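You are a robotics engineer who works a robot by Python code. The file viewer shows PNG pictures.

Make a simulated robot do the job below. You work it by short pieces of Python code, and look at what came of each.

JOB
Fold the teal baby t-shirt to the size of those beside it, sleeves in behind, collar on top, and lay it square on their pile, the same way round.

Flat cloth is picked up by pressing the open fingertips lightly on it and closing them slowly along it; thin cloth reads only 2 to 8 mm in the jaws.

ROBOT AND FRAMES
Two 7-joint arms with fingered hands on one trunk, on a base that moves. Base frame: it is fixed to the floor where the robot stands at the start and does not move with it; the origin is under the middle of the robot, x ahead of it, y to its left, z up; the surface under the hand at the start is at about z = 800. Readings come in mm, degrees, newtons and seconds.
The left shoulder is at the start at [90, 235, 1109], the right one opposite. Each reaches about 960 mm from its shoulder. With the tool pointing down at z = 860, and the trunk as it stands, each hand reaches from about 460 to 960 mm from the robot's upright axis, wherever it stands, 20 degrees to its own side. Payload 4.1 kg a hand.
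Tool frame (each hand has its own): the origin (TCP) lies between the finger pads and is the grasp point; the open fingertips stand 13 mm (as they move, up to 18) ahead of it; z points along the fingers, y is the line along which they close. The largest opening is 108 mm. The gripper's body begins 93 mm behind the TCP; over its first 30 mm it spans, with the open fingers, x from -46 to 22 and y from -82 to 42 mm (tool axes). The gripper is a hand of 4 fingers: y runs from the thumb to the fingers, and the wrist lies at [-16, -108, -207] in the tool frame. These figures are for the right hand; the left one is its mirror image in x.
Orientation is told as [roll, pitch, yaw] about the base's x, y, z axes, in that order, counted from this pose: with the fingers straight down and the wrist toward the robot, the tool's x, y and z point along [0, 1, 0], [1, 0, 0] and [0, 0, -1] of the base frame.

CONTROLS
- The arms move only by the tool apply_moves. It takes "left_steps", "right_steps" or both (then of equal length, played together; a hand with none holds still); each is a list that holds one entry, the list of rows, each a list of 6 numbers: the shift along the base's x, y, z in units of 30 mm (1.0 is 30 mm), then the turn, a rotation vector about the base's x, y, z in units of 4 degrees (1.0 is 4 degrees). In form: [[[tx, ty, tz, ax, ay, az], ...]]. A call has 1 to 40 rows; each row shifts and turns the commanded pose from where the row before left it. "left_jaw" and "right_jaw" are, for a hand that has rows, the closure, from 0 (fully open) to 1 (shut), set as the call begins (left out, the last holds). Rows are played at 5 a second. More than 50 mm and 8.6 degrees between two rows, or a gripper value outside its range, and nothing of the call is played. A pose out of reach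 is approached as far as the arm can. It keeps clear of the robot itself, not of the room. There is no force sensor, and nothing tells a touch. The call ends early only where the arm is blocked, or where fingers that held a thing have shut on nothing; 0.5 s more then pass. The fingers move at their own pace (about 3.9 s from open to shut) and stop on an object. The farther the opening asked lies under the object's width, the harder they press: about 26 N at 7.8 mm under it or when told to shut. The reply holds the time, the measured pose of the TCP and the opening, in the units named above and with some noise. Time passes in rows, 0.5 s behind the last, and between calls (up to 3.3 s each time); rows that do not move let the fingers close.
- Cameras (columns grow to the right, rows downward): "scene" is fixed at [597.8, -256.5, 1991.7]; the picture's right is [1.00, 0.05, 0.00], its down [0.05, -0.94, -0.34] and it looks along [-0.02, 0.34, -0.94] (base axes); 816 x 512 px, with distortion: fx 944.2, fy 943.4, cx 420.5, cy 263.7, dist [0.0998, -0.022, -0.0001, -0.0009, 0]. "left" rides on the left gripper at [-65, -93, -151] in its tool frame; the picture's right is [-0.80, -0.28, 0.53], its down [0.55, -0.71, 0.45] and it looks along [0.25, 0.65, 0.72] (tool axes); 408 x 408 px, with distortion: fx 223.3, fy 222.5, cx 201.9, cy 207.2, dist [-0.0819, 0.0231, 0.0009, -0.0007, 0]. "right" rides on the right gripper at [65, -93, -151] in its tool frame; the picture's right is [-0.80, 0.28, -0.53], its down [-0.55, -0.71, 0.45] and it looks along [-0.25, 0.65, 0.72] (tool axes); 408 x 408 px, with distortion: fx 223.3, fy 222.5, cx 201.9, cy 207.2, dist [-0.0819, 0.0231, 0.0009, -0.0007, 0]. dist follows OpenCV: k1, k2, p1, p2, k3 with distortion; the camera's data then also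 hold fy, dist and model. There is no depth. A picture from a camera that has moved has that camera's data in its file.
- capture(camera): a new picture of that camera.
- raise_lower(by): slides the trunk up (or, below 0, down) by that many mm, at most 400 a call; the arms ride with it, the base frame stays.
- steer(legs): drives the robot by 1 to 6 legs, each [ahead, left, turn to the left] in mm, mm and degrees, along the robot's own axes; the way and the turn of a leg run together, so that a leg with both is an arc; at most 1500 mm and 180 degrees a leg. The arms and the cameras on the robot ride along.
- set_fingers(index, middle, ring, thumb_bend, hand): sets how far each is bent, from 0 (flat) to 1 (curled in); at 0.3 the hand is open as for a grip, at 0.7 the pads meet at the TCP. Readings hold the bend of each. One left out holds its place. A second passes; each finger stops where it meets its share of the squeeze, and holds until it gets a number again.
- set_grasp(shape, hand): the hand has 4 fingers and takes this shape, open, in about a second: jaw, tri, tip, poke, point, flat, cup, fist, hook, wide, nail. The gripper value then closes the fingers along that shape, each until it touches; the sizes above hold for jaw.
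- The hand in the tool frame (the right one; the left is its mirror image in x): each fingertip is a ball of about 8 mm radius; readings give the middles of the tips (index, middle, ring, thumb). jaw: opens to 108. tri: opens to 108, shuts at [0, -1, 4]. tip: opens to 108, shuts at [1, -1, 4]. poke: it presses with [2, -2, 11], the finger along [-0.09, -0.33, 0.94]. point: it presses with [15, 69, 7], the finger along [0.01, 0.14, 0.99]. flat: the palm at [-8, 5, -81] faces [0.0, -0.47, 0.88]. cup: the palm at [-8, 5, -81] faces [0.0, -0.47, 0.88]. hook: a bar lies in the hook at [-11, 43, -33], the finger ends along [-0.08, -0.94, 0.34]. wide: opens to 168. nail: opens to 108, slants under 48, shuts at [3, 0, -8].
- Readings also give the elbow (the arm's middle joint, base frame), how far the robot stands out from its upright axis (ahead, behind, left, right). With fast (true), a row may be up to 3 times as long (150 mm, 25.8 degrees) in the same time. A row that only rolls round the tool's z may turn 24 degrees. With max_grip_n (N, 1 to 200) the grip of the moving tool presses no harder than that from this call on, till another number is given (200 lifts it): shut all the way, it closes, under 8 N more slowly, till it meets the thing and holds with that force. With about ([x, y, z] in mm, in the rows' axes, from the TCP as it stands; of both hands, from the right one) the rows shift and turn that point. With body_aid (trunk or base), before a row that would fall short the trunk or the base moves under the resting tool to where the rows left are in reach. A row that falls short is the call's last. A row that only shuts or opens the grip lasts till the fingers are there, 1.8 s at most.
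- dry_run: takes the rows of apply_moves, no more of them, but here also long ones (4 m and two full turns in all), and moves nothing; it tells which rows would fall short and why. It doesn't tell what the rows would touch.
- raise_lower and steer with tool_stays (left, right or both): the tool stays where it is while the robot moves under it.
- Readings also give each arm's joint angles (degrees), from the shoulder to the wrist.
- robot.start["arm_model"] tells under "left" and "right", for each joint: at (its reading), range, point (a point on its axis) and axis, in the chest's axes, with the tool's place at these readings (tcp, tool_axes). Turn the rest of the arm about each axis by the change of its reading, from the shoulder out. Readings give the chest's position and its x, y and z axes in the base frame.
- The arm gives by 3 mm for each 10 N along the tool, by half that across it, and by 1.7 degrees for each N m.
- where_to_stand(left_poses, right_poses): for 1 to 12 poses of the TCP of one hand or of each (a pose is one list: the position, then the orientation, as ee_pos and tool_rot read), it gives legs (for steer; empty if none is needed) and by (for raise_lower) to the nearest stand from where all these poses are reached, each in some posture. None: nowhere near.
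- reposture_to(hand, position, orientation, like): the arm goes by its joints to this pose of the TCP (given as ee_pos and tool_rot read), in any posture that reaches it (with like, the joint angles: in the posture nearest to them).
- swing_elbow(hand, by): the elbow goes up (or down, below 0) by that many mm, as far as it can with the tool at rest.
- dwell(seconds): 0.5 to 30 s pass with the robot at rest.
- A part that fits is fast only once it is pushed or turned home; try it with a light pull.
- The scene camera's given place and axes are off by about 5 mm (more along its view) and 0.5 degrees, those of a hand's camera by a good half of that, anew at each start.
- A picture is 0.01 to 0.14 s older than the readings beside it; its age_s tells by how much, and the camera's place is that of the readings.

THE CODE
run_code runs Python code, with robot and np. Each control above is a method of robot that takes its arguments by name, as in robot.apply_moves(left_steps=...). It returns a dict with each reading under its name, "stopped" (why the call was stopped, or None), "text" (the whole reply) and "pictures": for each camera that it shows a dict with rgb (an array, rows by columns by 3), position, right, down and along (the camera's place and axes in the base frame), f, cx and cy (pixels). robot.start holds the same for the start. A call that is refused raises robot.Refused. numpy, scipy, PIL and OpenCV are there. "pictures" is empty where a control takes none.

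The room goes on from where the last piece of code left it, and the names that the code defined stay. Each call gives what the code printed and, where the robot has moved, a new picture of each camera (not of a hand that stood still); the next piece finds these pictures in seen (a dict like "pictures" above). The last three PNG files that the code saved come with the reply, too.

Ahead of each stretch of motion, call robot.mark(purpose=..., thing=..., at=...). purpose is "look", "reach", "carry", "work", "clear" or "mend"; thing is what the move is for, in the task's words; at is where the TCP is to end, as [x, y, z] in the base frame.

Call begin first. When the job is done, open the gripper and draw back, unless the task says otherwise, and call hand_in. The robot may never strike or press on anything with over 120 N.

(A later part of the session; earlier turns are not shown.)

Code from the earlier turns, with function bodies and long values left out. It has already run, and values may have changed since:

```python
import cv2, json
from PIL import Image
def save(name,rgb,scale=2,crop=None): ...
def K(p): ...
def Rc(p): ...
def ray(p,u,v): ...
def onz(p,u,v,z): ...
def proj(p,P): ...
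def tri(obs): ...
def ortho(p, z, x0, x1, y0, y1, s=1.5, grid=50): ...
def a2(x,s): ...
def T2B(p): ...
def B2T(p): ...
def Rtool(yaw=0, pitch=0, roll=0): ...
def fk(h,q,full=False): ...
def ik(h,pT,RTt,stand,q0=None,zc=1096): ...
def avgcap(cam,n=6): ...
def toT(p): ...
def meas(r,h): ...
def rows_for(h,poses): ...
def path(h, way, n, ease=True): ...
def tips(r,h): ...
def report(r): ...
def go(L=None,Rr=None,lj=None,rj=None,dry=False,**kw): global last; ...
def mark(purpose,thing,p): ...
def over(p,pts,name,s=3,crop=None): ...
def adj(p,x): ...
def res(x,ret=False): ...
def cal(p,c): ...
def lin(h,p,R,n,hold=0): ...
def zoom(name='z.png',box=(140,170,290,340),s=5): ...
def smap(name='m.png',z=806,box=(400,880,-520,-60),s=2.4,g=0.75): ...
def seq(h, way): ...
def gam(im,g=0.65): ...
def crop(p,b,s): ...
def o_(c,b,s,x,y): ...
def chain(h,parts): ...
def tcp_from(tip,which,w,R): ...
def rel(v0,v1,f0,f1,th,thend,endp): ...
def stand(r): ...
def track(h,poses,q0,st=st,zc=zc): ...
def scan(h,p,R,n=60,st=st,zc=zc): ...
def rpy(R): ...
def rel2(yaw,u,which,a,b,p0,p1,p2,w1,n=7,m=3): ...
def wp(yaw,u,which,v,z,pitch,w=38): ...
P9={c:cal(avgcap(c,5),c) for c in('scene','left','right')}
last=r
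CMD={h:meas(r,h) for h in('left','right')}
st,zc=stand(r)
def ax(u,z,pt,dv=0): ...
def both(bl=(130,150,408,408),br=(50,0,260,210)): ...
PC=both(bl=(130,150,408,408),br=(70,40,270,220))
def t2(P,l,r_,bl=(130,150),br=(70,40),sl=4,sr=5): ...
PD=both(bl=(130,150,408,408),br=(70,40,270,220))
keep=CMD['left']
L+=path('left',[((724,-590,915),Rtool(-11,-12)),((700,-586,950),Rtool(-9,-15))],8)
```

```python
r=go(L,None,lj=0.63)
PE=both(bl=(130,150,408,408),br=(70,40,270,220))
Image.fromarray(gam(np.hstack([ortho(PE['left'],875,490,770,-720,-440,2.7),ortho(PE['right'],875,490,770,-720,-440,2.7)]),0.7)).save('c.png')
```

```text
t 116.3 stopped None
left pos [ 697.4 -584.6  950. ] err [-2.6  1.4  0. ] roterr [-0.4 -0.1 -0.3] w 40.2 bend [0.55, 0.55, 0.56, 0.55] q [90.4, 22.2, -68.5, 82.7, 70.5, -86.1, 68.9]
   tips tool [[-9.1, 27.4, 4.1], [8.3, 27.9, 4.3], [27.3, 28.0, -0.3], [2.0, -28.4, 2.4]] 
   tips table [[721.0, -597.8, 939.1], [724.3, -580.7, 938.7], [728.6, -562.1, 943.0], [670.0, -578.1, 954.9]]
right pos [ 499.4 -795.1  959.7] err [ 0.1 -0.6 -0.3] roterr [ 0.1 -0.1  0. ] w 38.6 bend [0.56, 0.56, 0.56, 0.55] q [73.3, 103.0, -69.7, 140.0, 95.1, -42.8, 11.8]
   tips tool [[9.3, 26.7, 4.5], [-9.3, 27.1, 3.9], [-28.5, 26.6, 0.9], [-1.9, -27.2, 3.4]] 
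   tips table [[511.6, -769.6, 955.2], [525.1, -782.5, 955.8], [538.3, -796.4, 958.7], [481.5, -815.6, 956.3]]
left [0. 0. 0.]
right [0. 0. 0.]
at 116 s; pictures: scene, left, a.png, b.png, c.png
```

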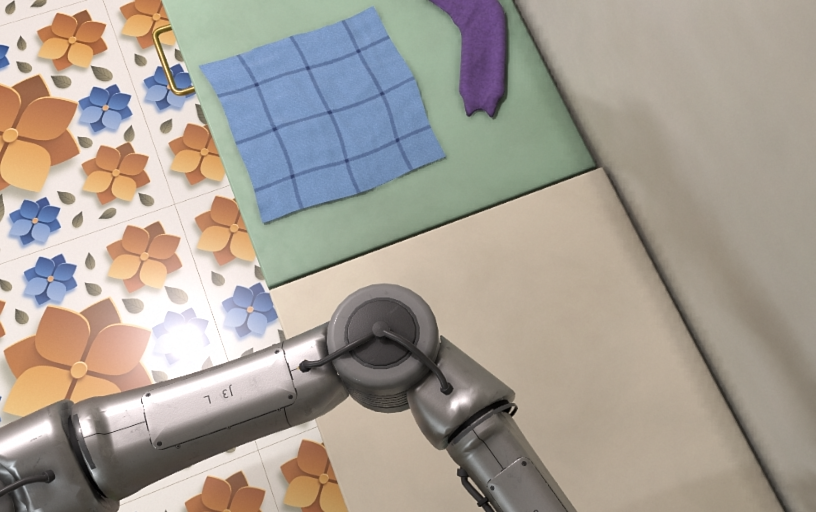

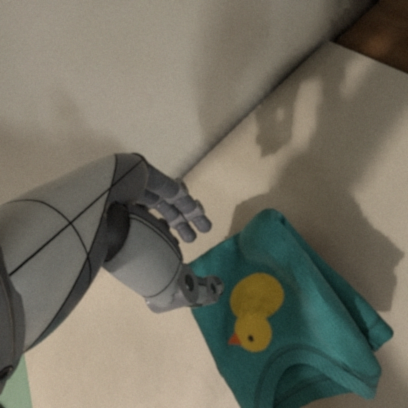

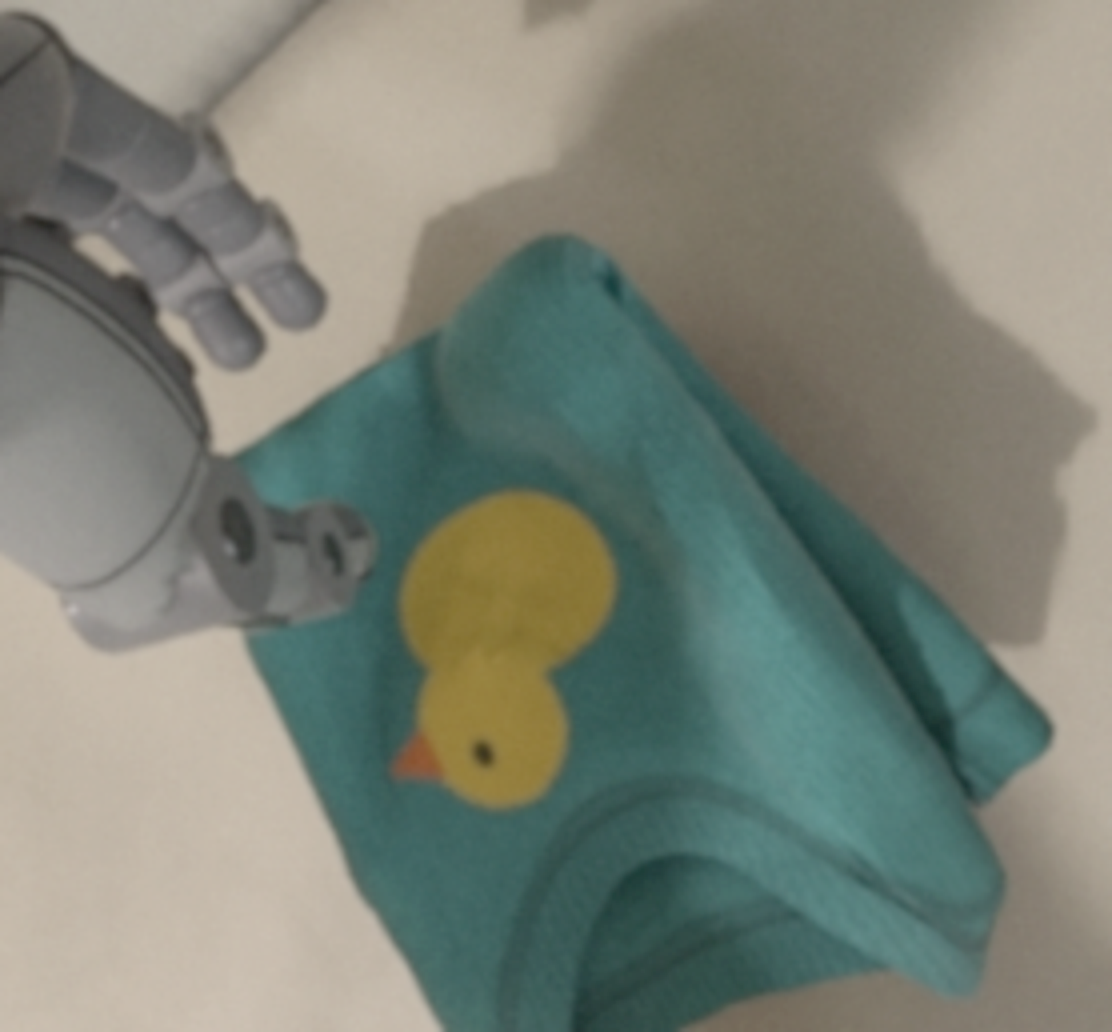

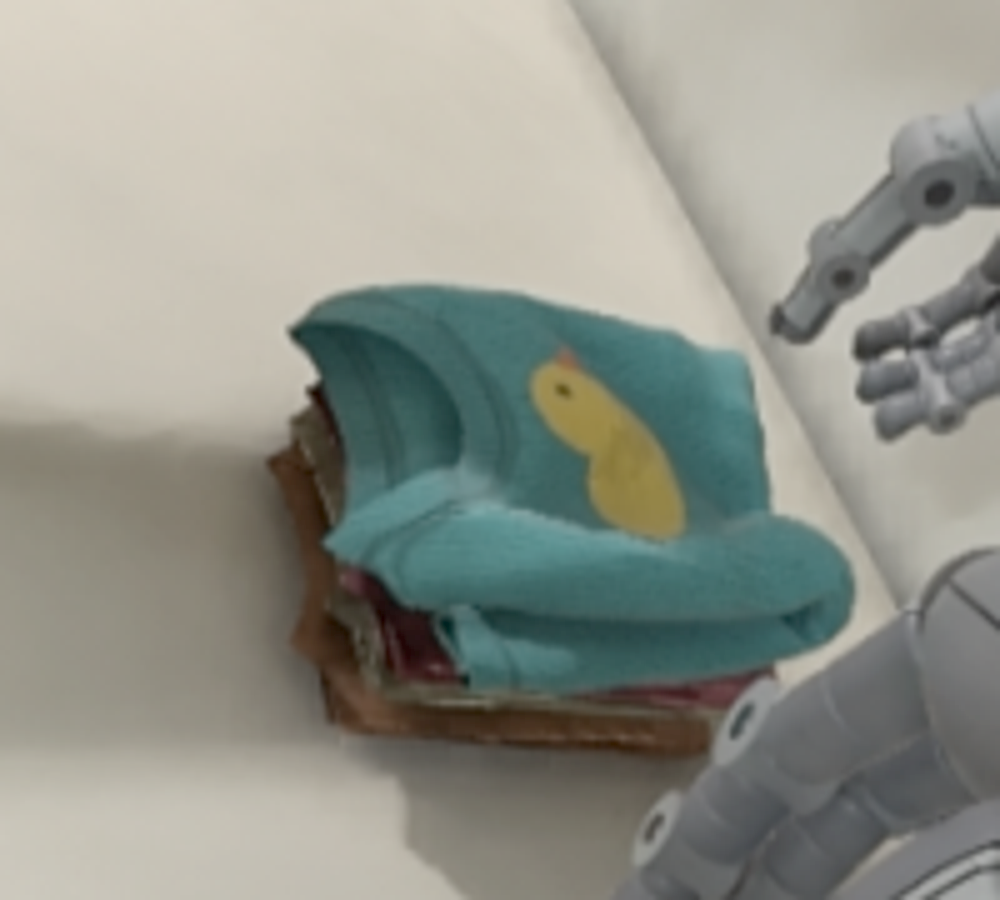

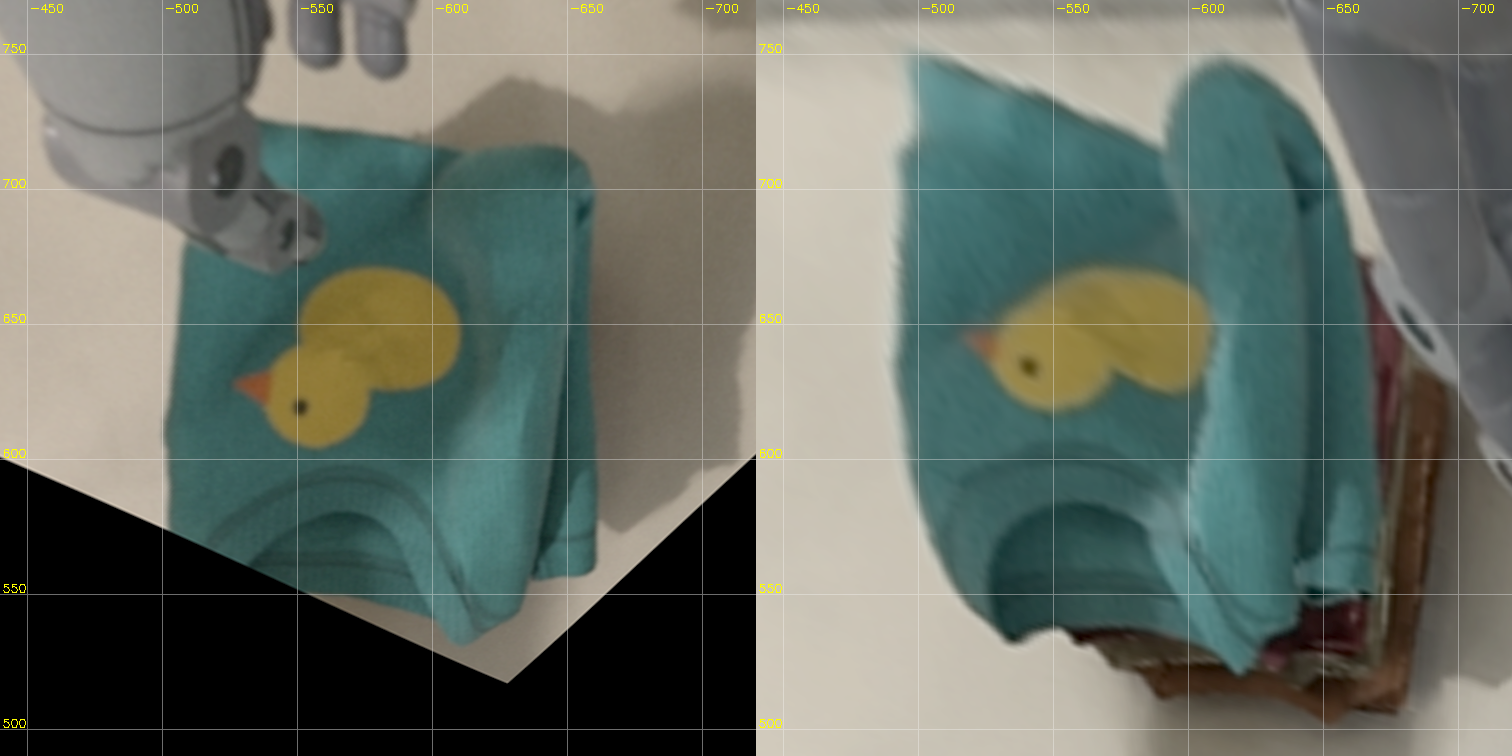

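```python
for n,l,r_ in [('eye',(484,752),(563,390)),('beak',(392,772),(568,347)),('hem stitch R',(1003,680),(520,680)),('hem corner R',(1045,745),(470,685)),('crease hole R',(610,275),(812,612)),('neck R',(968,995),(328,545)),('duck neck R',(553,672),(585,455)),('rib end R',(985,945),(365,565))]:
    print(n,t2(PE,l,r_))
pile=np.array([(723,-526),(716,-592),(704,-660),(640,-653),(580,-646),(549,-637),(540,-612),(550,-570),(551,-526),(573,-496),(640,-508),(723,-526)],float)
def omap(p,z,s=3.5,box=(500,760,-700,-460)):
    im=gam(ortho(p,z,*box,s),0.7)
    cv2.polylines(im,[np.array([((box[3]-v)*s,(box[1]-u)*s) for u,v in pile]).round().astype(np.int32)],False,(255,60,60),1); return im
Image.fromarray(omap(PE['left'],882)).save('c.png')
print(PE['left']['position'],PE['right']['position'])
```

```text
eye (array([ 620.2, -556.6,  888.6]), [0.0, 0.0])
beak (array([ 629.1, -535.2,  890.8]), [1.1, 1.1])
hem stitch R (array([ 570.8, -661.1,  869.9]), [2.1, 2.1])
hem corner R (array([ 556.2, -658.8,  865.2]), [2.6, 2.6])
crease hole R (array([ 687.8, -653.9,  892.9]), [2.5, 2.5])
neck R (array([ 527.3, -609.6,  864.5]), [0.8, 0.8])
duck neck R (array([ 624.8, -579.8,  881.4]), [0.9, 0.9])
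rib end R (array([ 534.4, -619.8,  868.7]), [1.0, 1.0])
[ 634.05461364 -643.83698914 1122.93933122] [ 387.88658118 -814.9461278  1112.53404702]
at 116 s; pictures: c.png
```

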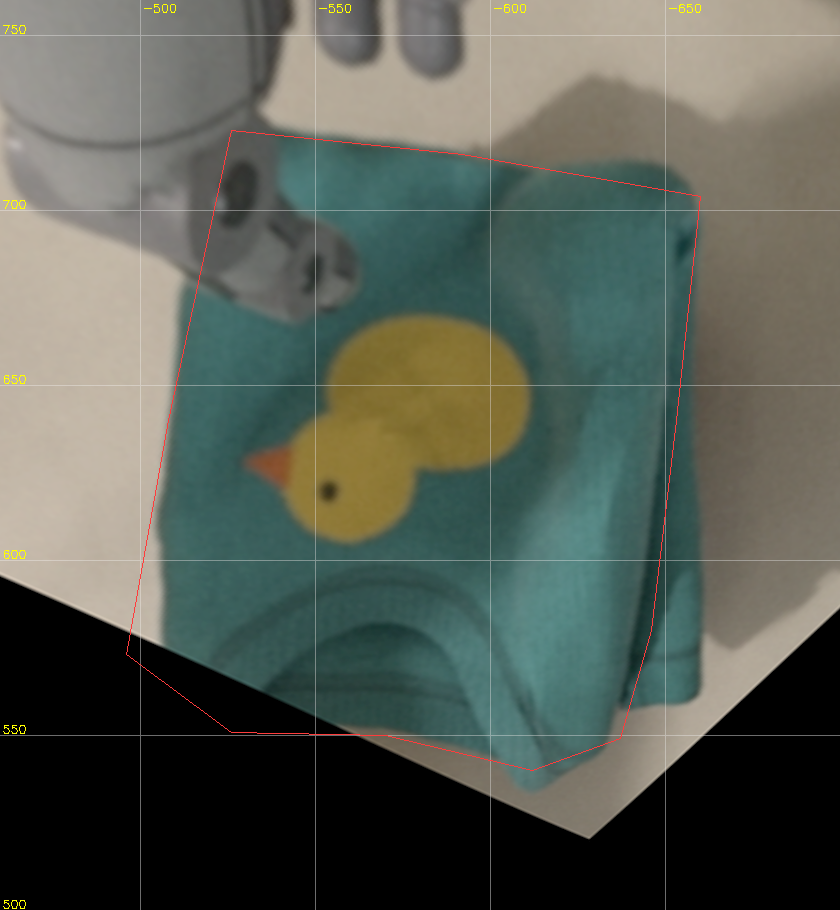

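```python
mark('reach','folded teal t-shirt, to pat it flat',(680,-560,880))
r=robot.set_grasp(shape='flat',hand='left'); last=r; report(r)
p=cal(avgcap('right',3),'right'); save('a.png',gam(p['rgb']),3)
pl=cal(avgcap('left',3),'left'); save('b.png',gam(pl['rgb']),3)
```

```text
t 117.2 stopped None
left pos [ 697.7 -584.5  949.5] err [-2.3  1.5 -0.5] roterr [-0.4 -0.  -0.4] w 103.7 bend [0.02, 0.02, 0.02, 0.32] q [90.4, 22.2, -68.5, 82.5, 70.6, -86.1, 68.8]
   tips tool [[-12.6, 102.0, -24.4], [10.8, 111.9, -17.3], [35.5, 101.7, -22.1], [-13.0, 48.6, -24.7]] 
   tips table [[799.0, -614.1, 946.9], [810.5, -592.3, 937.4], [806.0, -566.5, 944.5], [748.1, -606.0, 961.0]]
right pos [ 499.5 -795.   959.7] err [ 0.2 -0.5 -0.3] roterr [0. 0. 0.] w 38.6 bend [0.56, 0.56, 0.56, 0.55] q [73.3, 103.0, -69.7, 140.0, 95.1, -42.8, 11.8]
   tips tool [[9.3, 26.7, 4.5], [-9.3, 27.1, 3.9], [-28.5, 26.6, 0.9], [-1.9, -27.2, 3.4]] 
   tips table [[511.8, -769.6, 955.2], [525.2, -782.4, 955.7], [538.4, -796.4, 958.6], [481.6, -815.6, 956.3]]
right [0. 0. 0.]
left [0. 0. 0.]
at 117 s; pictures: scene, left, a.png, b.png
```

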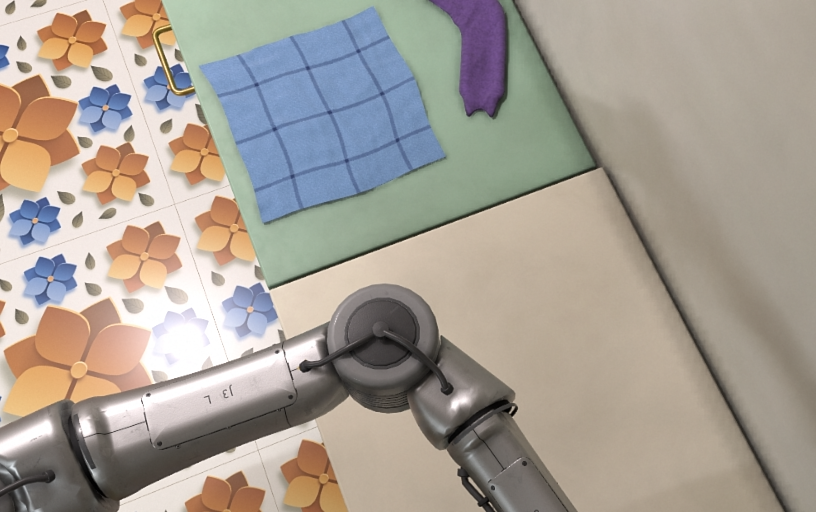

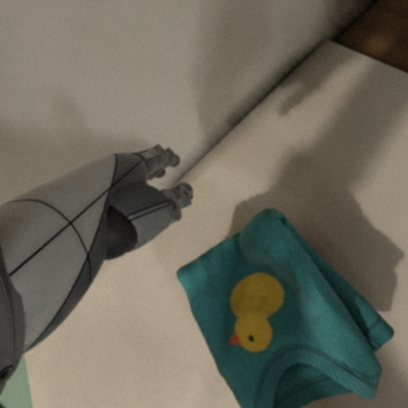

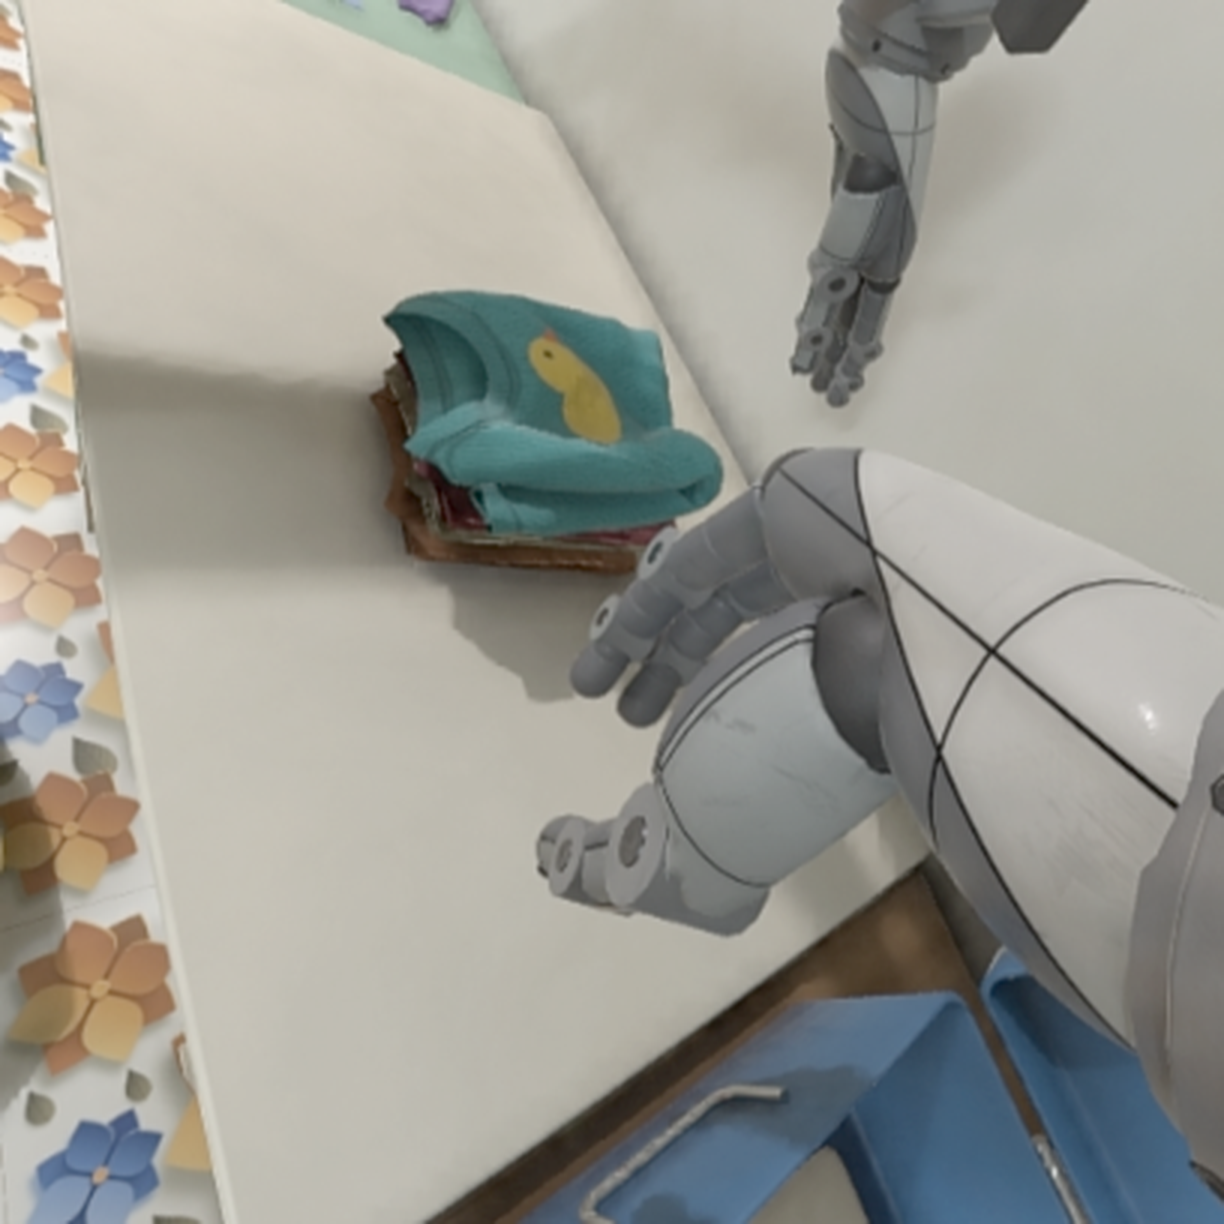

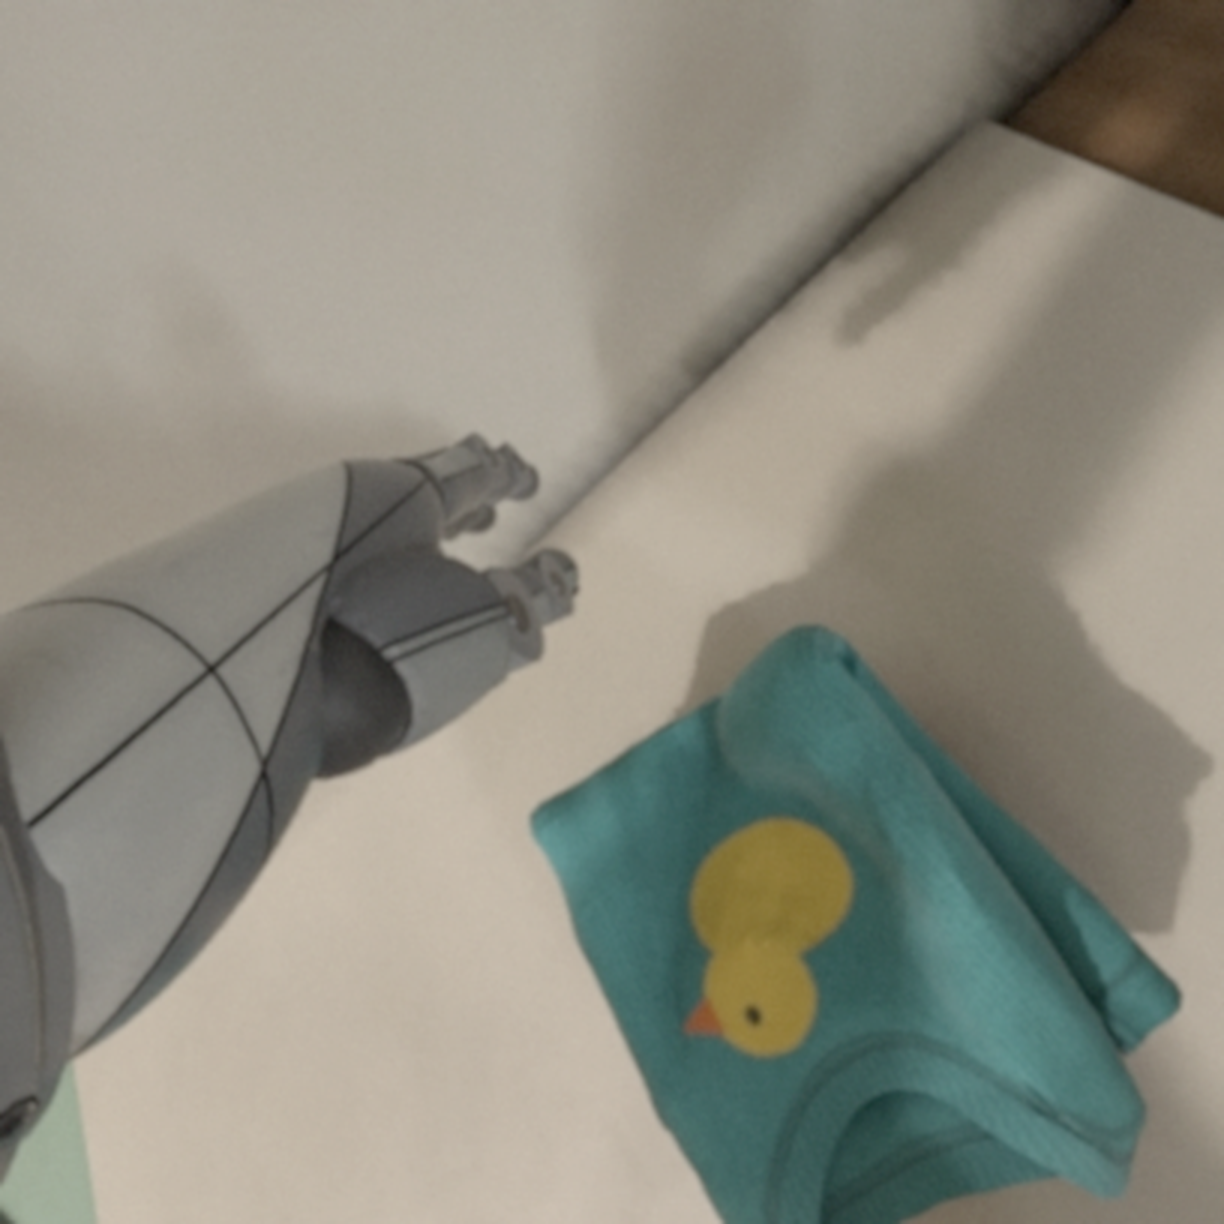

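```python
IDX=np.array([-12.6,102,-24.4])
def fp(u,v,z,yaw=-9,pitch=2):
    R=Rtool(yaw,pitch); return (np.array([u,v,z],float)-R@IDX,R)
mark('work','pat the folded teal t-shirt flat',fp(694,-646,876)[0])
L=chain('left',[([fp(715,-640,942,-9,-2),fp(696,-646,925),fp(696,-646,875)],13,True)])
L+=[L[-1]]*2
go(L,None,dry=True)
r=go(L,None)
PF=both(bl=(130,130,408,408),br=(70,40,270,220))
```

```text
every row is in reach
left fingertips at the last pose, as now bent (base frame): [[900.0, -295.0, 875.0], [903.0, -269.0, 869.0], [888.0, -248.0, 872.0], [849.0, -309.0, 874.0]]
t 120.3 stopped None
left pos [ 594.6 -616.   847. ] err [-3.5  1.7 -0.1] roterr [-0.1  0.1 -0. ] w 0.0 bend [0.0, 0.0, 0.0, 0.3] q [80.9, 21.8, -82.2, 110.1, 40.6, -87.8, 98.7]
   tips tool [[-12.1, 104.0, -26.8], [10.1, 115.3, -20.5], [35.0, 105.2, -25.5], [-13.7, 53.3, -30.0]] 
   tips table [[694.5, -644.1, 877.3], [709.4, -623.9, 871.3], [703.1, -597.7, 875.9], [644.1, -637.7, 878.8]]
right pos [ 499.4 -795.1  959.7] err [ 0.1 -0.6 -0.3] roterr [ 0.1 -0.1  0. ] w 38.6 bend [0.56, 0.56, 0.56, 0.55] q [73.4, 103.0, -69.7, 139.9, 95.1, -42.9, 11.8]
   tips tool [[9.3, 26.7, 4.5], [-9.3, 27.1, 3.9], [-28.5, 26.6, 0.9], [-1.9, -27.2, 3.4]] 
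   tips table [[511.6, -769.6, 955.2], [525.1, -782.5, 955.8], [538.3, -796.4, 958.7], [481.5, -815.6, 956.3]]
left [0. 0. 0.]
right [0. 0. 0.]
at 121 s; pictures: scene, left, a.png, b.png
```

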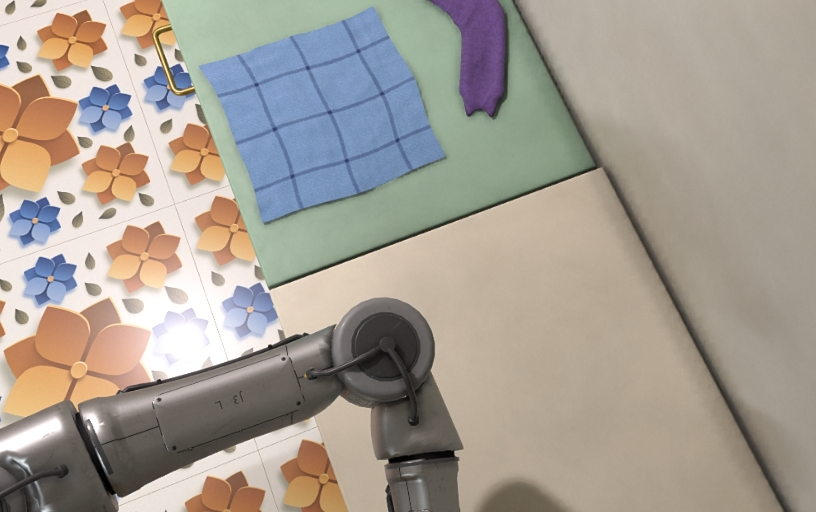

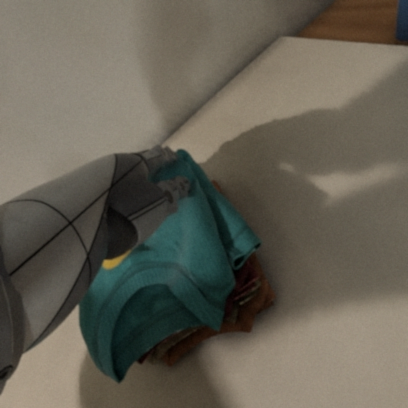

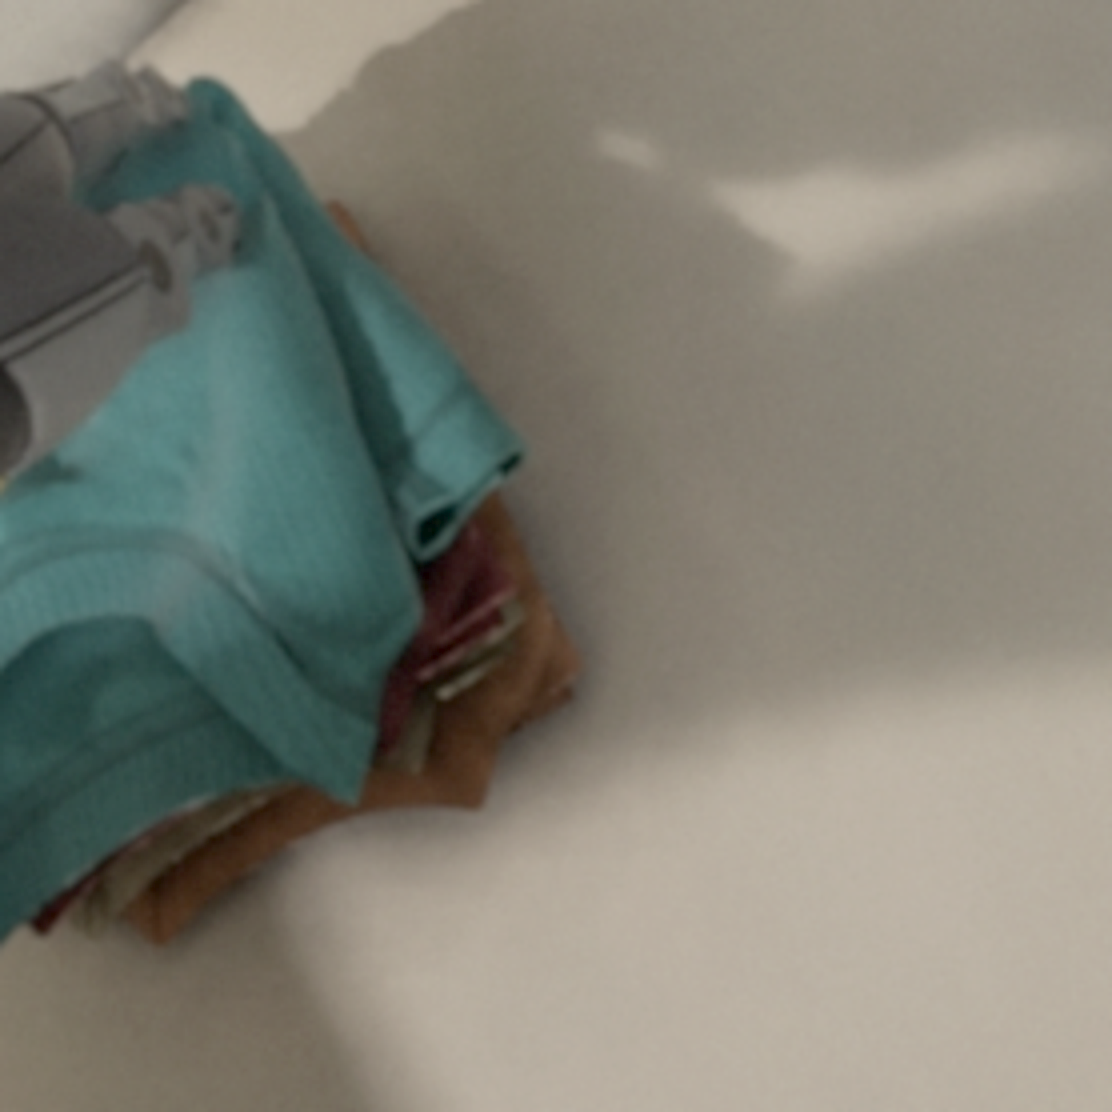

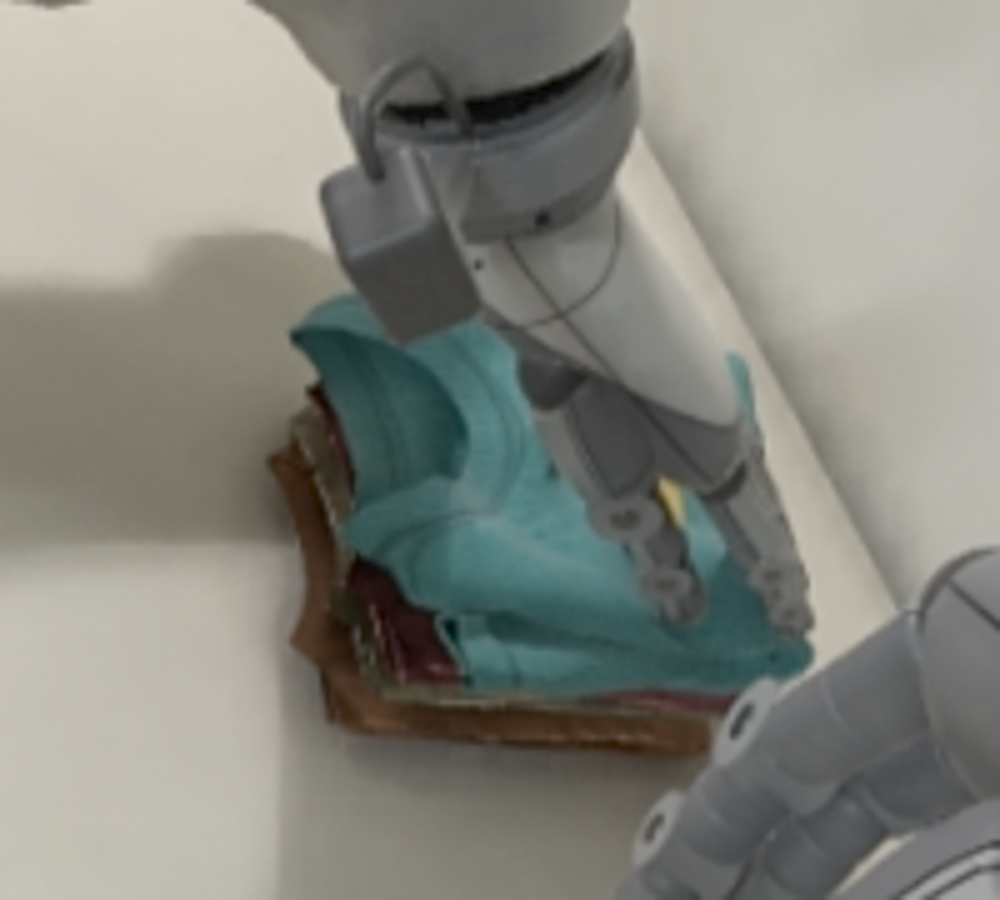

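```python
IDX=np.array([-12.1,104,-26.8])
L=chain('left',[([fp(698,-646,872)],2,False)]); L+=[L[-1]]*2
keep=CMD['left']; CMD['left']=L[-1]
L+=path('left',[fp(699,-644,910),fp(705,-610,930),fp(712,-578,925)],11); CMD['left']=keep
r=go(L,None)
PG=both(bl=(130,130,408,408),br=(70,40,270,220))
```

```text
t 124.0 stopped None
left pos [ 609.2 -548.7  894.5] err [-2.9  1.2 -0.1] roterr [-0.2  0.1 -0. ] w 0.0 bend [0.0, 0.0, 0.0, 0.3] q [81.9, 32.7, -78.1, 117.8, 45.2, -87.5, 94.7]
   tips tool [[-12.1, 104.0, -26.8], [10.1, 115.3, -20.5], [35.0, 105.2, -25.5], [-13.7, 53.3, -30.0]] 
   tips table [[709.1, -576.7, 924.8], [724.0, -556.6, 918.8], [717.7, -530.4, 923.4], [658.7, -570.3, 926.3]]
right pos [ 499.4 -795.   959.6] err [ 0.1 -0.5 -0.4] roterr [0. 0. 0.] w 38.6 bend [0.56, 0.56, 0.56, 0.55] q [73.3, 103.0, -69.7, 139.9, 95.2, -42.9, 11.7]
   tips tool [[9.3, 26.7, 4.5], [-9.3, 27.1, 3.9], [-28.5, 26.6, 0.9], [-1.9, -27.2, 3.4]] 
   tips table [[511.7, -769.5, 955.1], [525.1, -782.4, 955.6], [538.4, -796.3, 958.5], [481.5, -815.6, 956.2]]
left [0. 0. 0.]
right [0. 0. 0.]
at 124 s; pictures: scene, left, a.png, b.png
```

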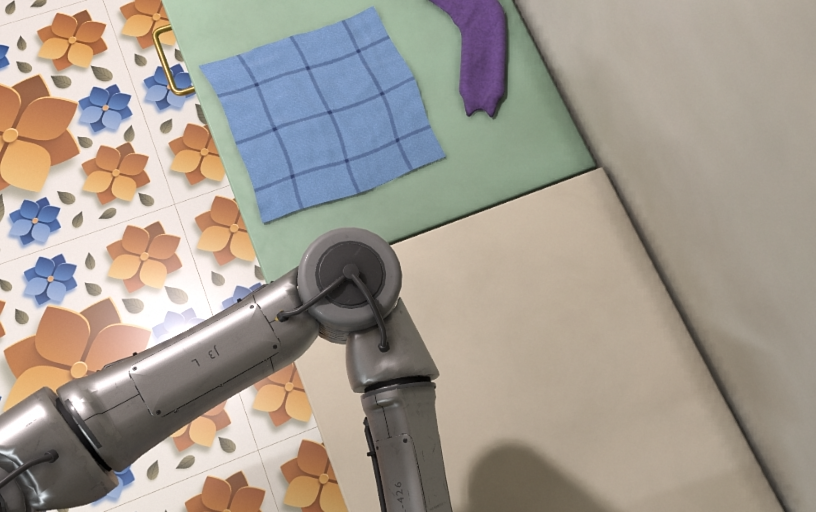

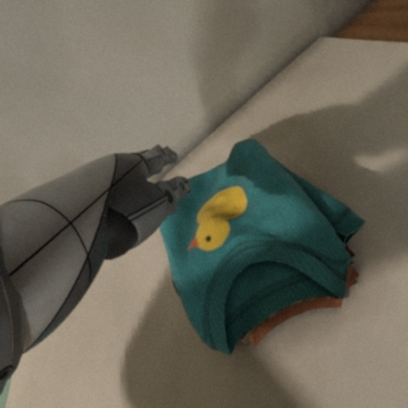

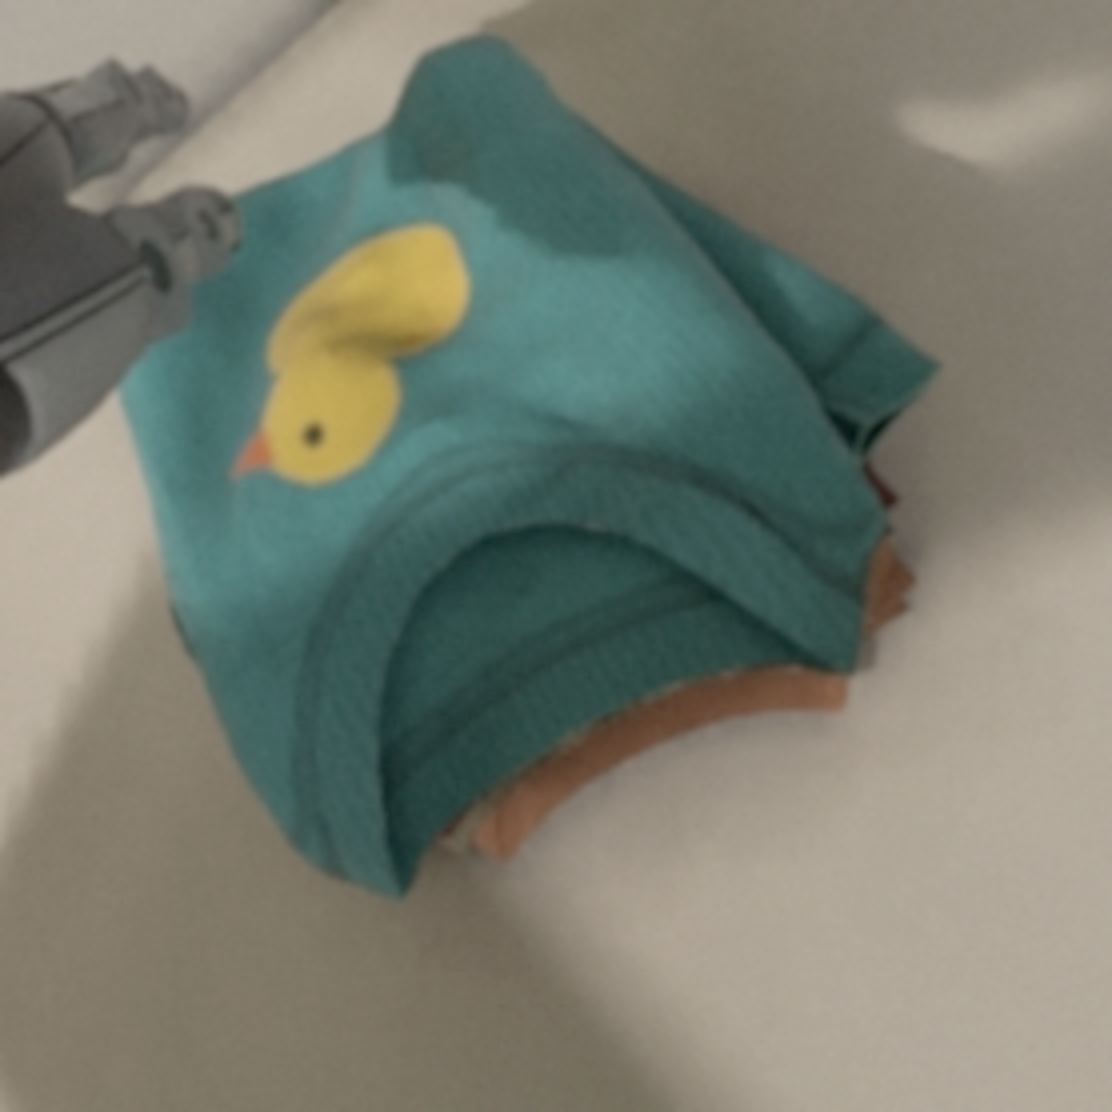

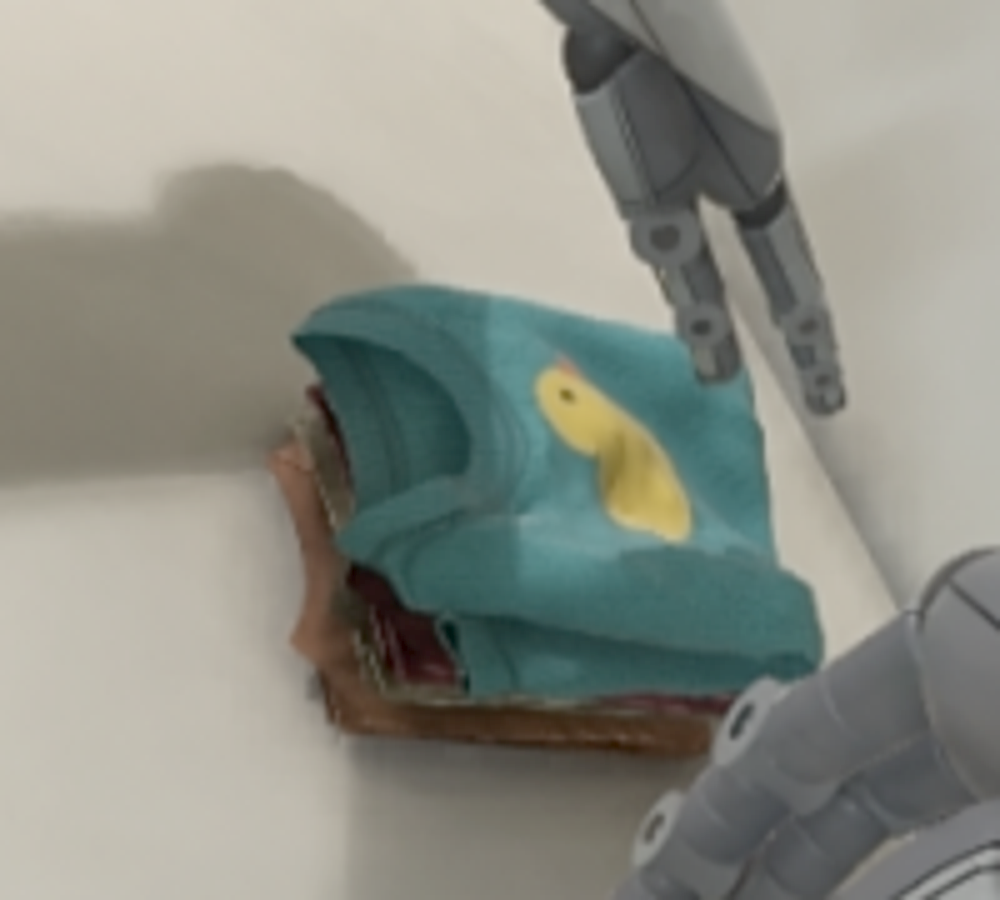

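```python
bl=(130,130)
for n,l,r_ in [('eye',(314,434),(567,395)),('beak',(233,476),(568,352)),('hem stitch R',(882,320),(521,684)),('hem corner R',(940,366),(468,690)),('hem flap seam',(860,455),(437,620)),('neck R',(853,670),(338,545)),('neck L',(402,897),(293,338)),('shoulder R',(890,522),(405,603)),('orange neck L',(502,857),(268,460)),('orange neck R',(846,708),(292,640)),('crease R top',(490,38),(805,590))]:
    print(n,t2(PG,l,r_,bl=bl))
Image.fromarray(omap(PG['left'],872)).save('c.png')
```

```text
eye (array([ 621.7, -558.4,  888.2]), [0.3, 0.3])
beak (array([ 629.7, -536.1,  887.7]), [1.2, 1.2])
hem stitch R (array([ 572.6, -662.4,  866.7]), [1.2, 1.2])
hem corner R (array([ 558.1, -662.1,  863.6]), [0.8, 0.8])
hem flap seam (array([ 553.7, -639.3,  867. ]), [0.5, 0.5])
neck R (array([ 528.3, -612.7,  867.5]), [0.8, 0.8])
neck L (array([ 541.5, -519. ,  859.9]), [0.6, 0.6])
shoulder R (array([ 542.6, -634.3,  868.8]), [0.7, 0.7])
orange neck L (array([ 547.9, -523.1,  805.5]), [0.2, 0.2])
orange neck R (array([ 531.5, -609.4,  814. ]), [0.6, 0.6])
crease R top (array([ 673. , -650.3,  901.3]), [1.9, 1.9])
at 124 s; pictures: c.png
```

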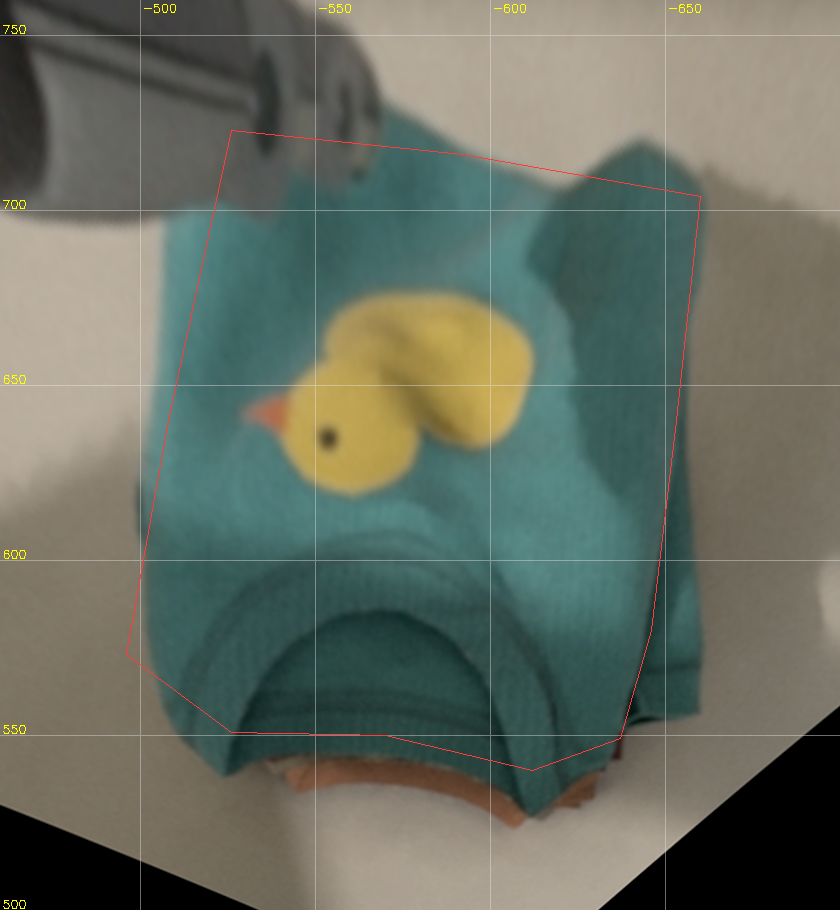

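```python
RIDX=np.array([9.3,26.7,4.5])
def rp(u,v,z,yaw=81.5,pitch=20):
    R=Rtool(yaw,pitch); return (np.array([u,v,z],float)-R@RIDX,R)
mark('work','pat the folded teal t-shirt flat and square its right side',rp(563,-682,862)[0])
L=path('left',[fp(706,-580,900),fp(706,-580,873)],14)
Rr=path('right',[rp(548,-725,905,68,12),rp(561,-698,866),rp(563,-683,862.5)],14)
keep=CMD['right']; CMD['right']=Rr[-1]; Rpush=path('right',[rp(568,-647,862.5)],10); CMD['right']=keep
go(L+[L[-1]]*10,Rr+Rpush,dry=True)
p,R=Rr[-1]; print([(p+R@np.array(x,float)).round().tolist() for x in [(-1.9,-27.2,3.4),(65,-93,-151),(-16,-108,-207)]])
track('right',[Rr[4],Rr[9],Rr[-1]],last['right_joint angles'],st,zc)
```

```text
every row is in reach
left fingertips at the last pose, as now bent (base frame): [[881.0, -230.0, 873.0], [886.0, -205.0, 868.0], [869.0, -185.0, 872.0], [832.0, -246.0, 874.0]]
right fingertips at the last pose, as now bent (base frame): [[788.0, -350.0, 863.0], [806.0, -344.0, 863.0], [824.0, -340.0, 866.0], [813.0, -395.0, 845.0]]
[[567.0, -735.0, 845.0], [483.0, -839.0, 968.0], [559.0, -883.0, 1015.0]]
right [ 529. -771.  929.] [ 68.  96. -69. 131. 107. -36. -13.] 0.0 elbow [  197. -1083.  1191.]
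right [ 561. -737.  873.] [ 54.  83. -56. 116. 129. -42. -51.] 0.0 elbow [  253. -1073.  1115.]
right [ 568. -711.  858.] [ 53.  77. -55. 112. 131. -44. -57.] 0.0 elbow [  276. -1062.  1089.]
at 124 s; pictures: scene
```

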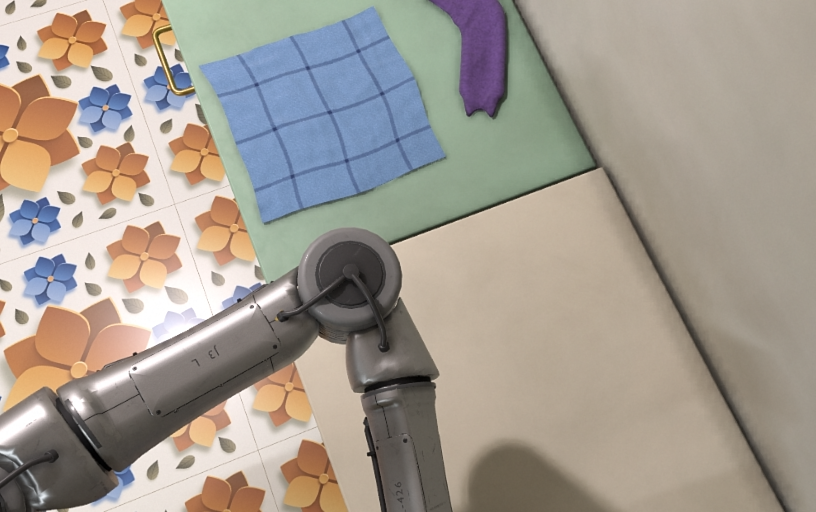

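```python
report(last); print({h:CMD[h][0].round(1) for h in CMD})
print('suitcase rim corner',tri([(P9['left'],160,98),(PE['right'],318,333)]))
for z in(820,860,900): print(z,onz(PE['right'],318,333,z).round(),onz(P9['left'],232,53,z).round())
print(len(L),len(Rr),L[-1][0].round(),Rr[-1][0].round())
```

```text
t 124.0 stopped None
left pos [ 609.2 -548.7  894.5] err [-2.9  1.2 -0.1] roterr [-0.2  0.1 -0. ] w 0.0 bend [0.0, 0.0, 0.0, 0.3] q [81.9, 32.7, -78.1, 117.8, 45.2, -87.5, 94.7]
   tips tool [[-12.1, 104.0, -26.8], [10.1, 115.3, -20.5], [35.0, 105.2, -25.5], [-13.7, 53.3, -30.0]] 
   tips table [[709.1, -576.7, 924.8], [724.0, -556.6, 918.8], [717.7, -530.4, 923.4], [658.7, -570.3, 926.3]]
right pos [ 499.4 -795.   959.6] err [ 0.1 -0.5 -0.4] roterr [0. 0. 0.] w 38.6 bend [0.56, 0.56, 0.56, 0.55] q [73.3, 103.0, -69.7, 139.9, 95.2, -42.9, 11.7]
   tips tool [[9.3, 26.7, 4.5], [-9.3, 27.1, 3.9], [-28.5, 26.6, 0.9], [-1.9, -27.2, 3.4]] 
   tips table [[511.7, -769.5, 955.1], [525.1, -782.4, 955.6], [538.4, -796.3, 958.5], [481.5, -815.6, 956.2]]
{'left': array([ 612.2, -549.9,  894.6]), 'right': array([ 499.3, -794.5,  960. ])}
suitcase rim corner (array([ 656.9, -935. ,  922.5]), [0.8, 0.8])
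820 [ 800. -999.  820.] [  279. -1594.   820.]
860 [ 743. -974.  860.] [  351. -1220.   860.]
900 [ 687. -949.  900.] [ 423. -847.  900.]
14 14 [ 606. -552.  843.] [ 568. -711.  858.]
at 124 s; pictures: none, as the robot has not moved
```

```python
mark('work','pat the folded teal t-shirt flat and square its right side',rp(563,-683,862.5,81.5,15)[0])
L=path('left',[fp(706,-580,900),fp(706,-580,873)],14)
Rr=path('right',[rp(548,-725,905,68,9),rp(561,-698,866,81.5,15),rp(563,-683,862.5,81.5,15)],14)
go(L,Rr,dry=True)
r=go(L,Rr)
PH=both(bl=(130,130,408,408),br=(90,110,290,310))
```

```text
every row is in reach
left fingertips at the last pose, as now bent (base frame): [[881.0, -230.0, 873.0], [886.0, -205.0, 868.0], [869.0, -185.0, 872.0], [832.0, -246.0, 874.0]]
right fingertips at the last pose, as now bent (base frame): [[799.0, -385.0, 863.0], [817.0, -379.0, 863.0], [834.0, -374.0, 866.0], [824.0, -431.0, 850.0]]
t 127.4 stopped None
left pos [ 602.5 -550.5  842.6] err [-3.7  1.5  0. ] roterr [-0.1  0.1 -0. ] w 0.0 bend [0.0, 0.0, 0.0, 0.3] q [77.8, 31.0, -82.4, 116.9, 38.8, -85.8, 96.9]
   tips tool [[-12.1, 104.0, -26.8], [10.1, 115.3, -20.5], [34.8, 106.3, -25.8], [-13.7, 53.3, -30.0]] 
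   tips table [[702.4, -578.5, 872.9], [717.2, -558.4, 866.9], [712.0, -532.5, 871.8], [652.0, -572.1, 874.4]]
right pos [ 568.2 -712.   859.4] err [ 0.  -1.  -0.5] roterr [-0.  -0.1  0.1] w 38.6 bend [0.56, 0.56, 0.56, 0.55] q [61.5, 79.4, -64.4, 115.3, 128.1, -41.8, -52.4]
   tips tool [[9.3, 26.7, 4.5], [-9.3, 27.1, 3.9], [-28.5, 26.6, 0.9], [-1.9, -27.2, 3.4]] 
   tips table [[563.0, -684.0, 861.9], [581.4, -686.5, 862.7], [600.2, -690.5, 865.5], [566.4, -737.4, 849.1]]
left [0.   0.05 0.  ]
right [0. 0. 0.]
at 128 s; pictures: scene, right, left, a.png, b.png
```

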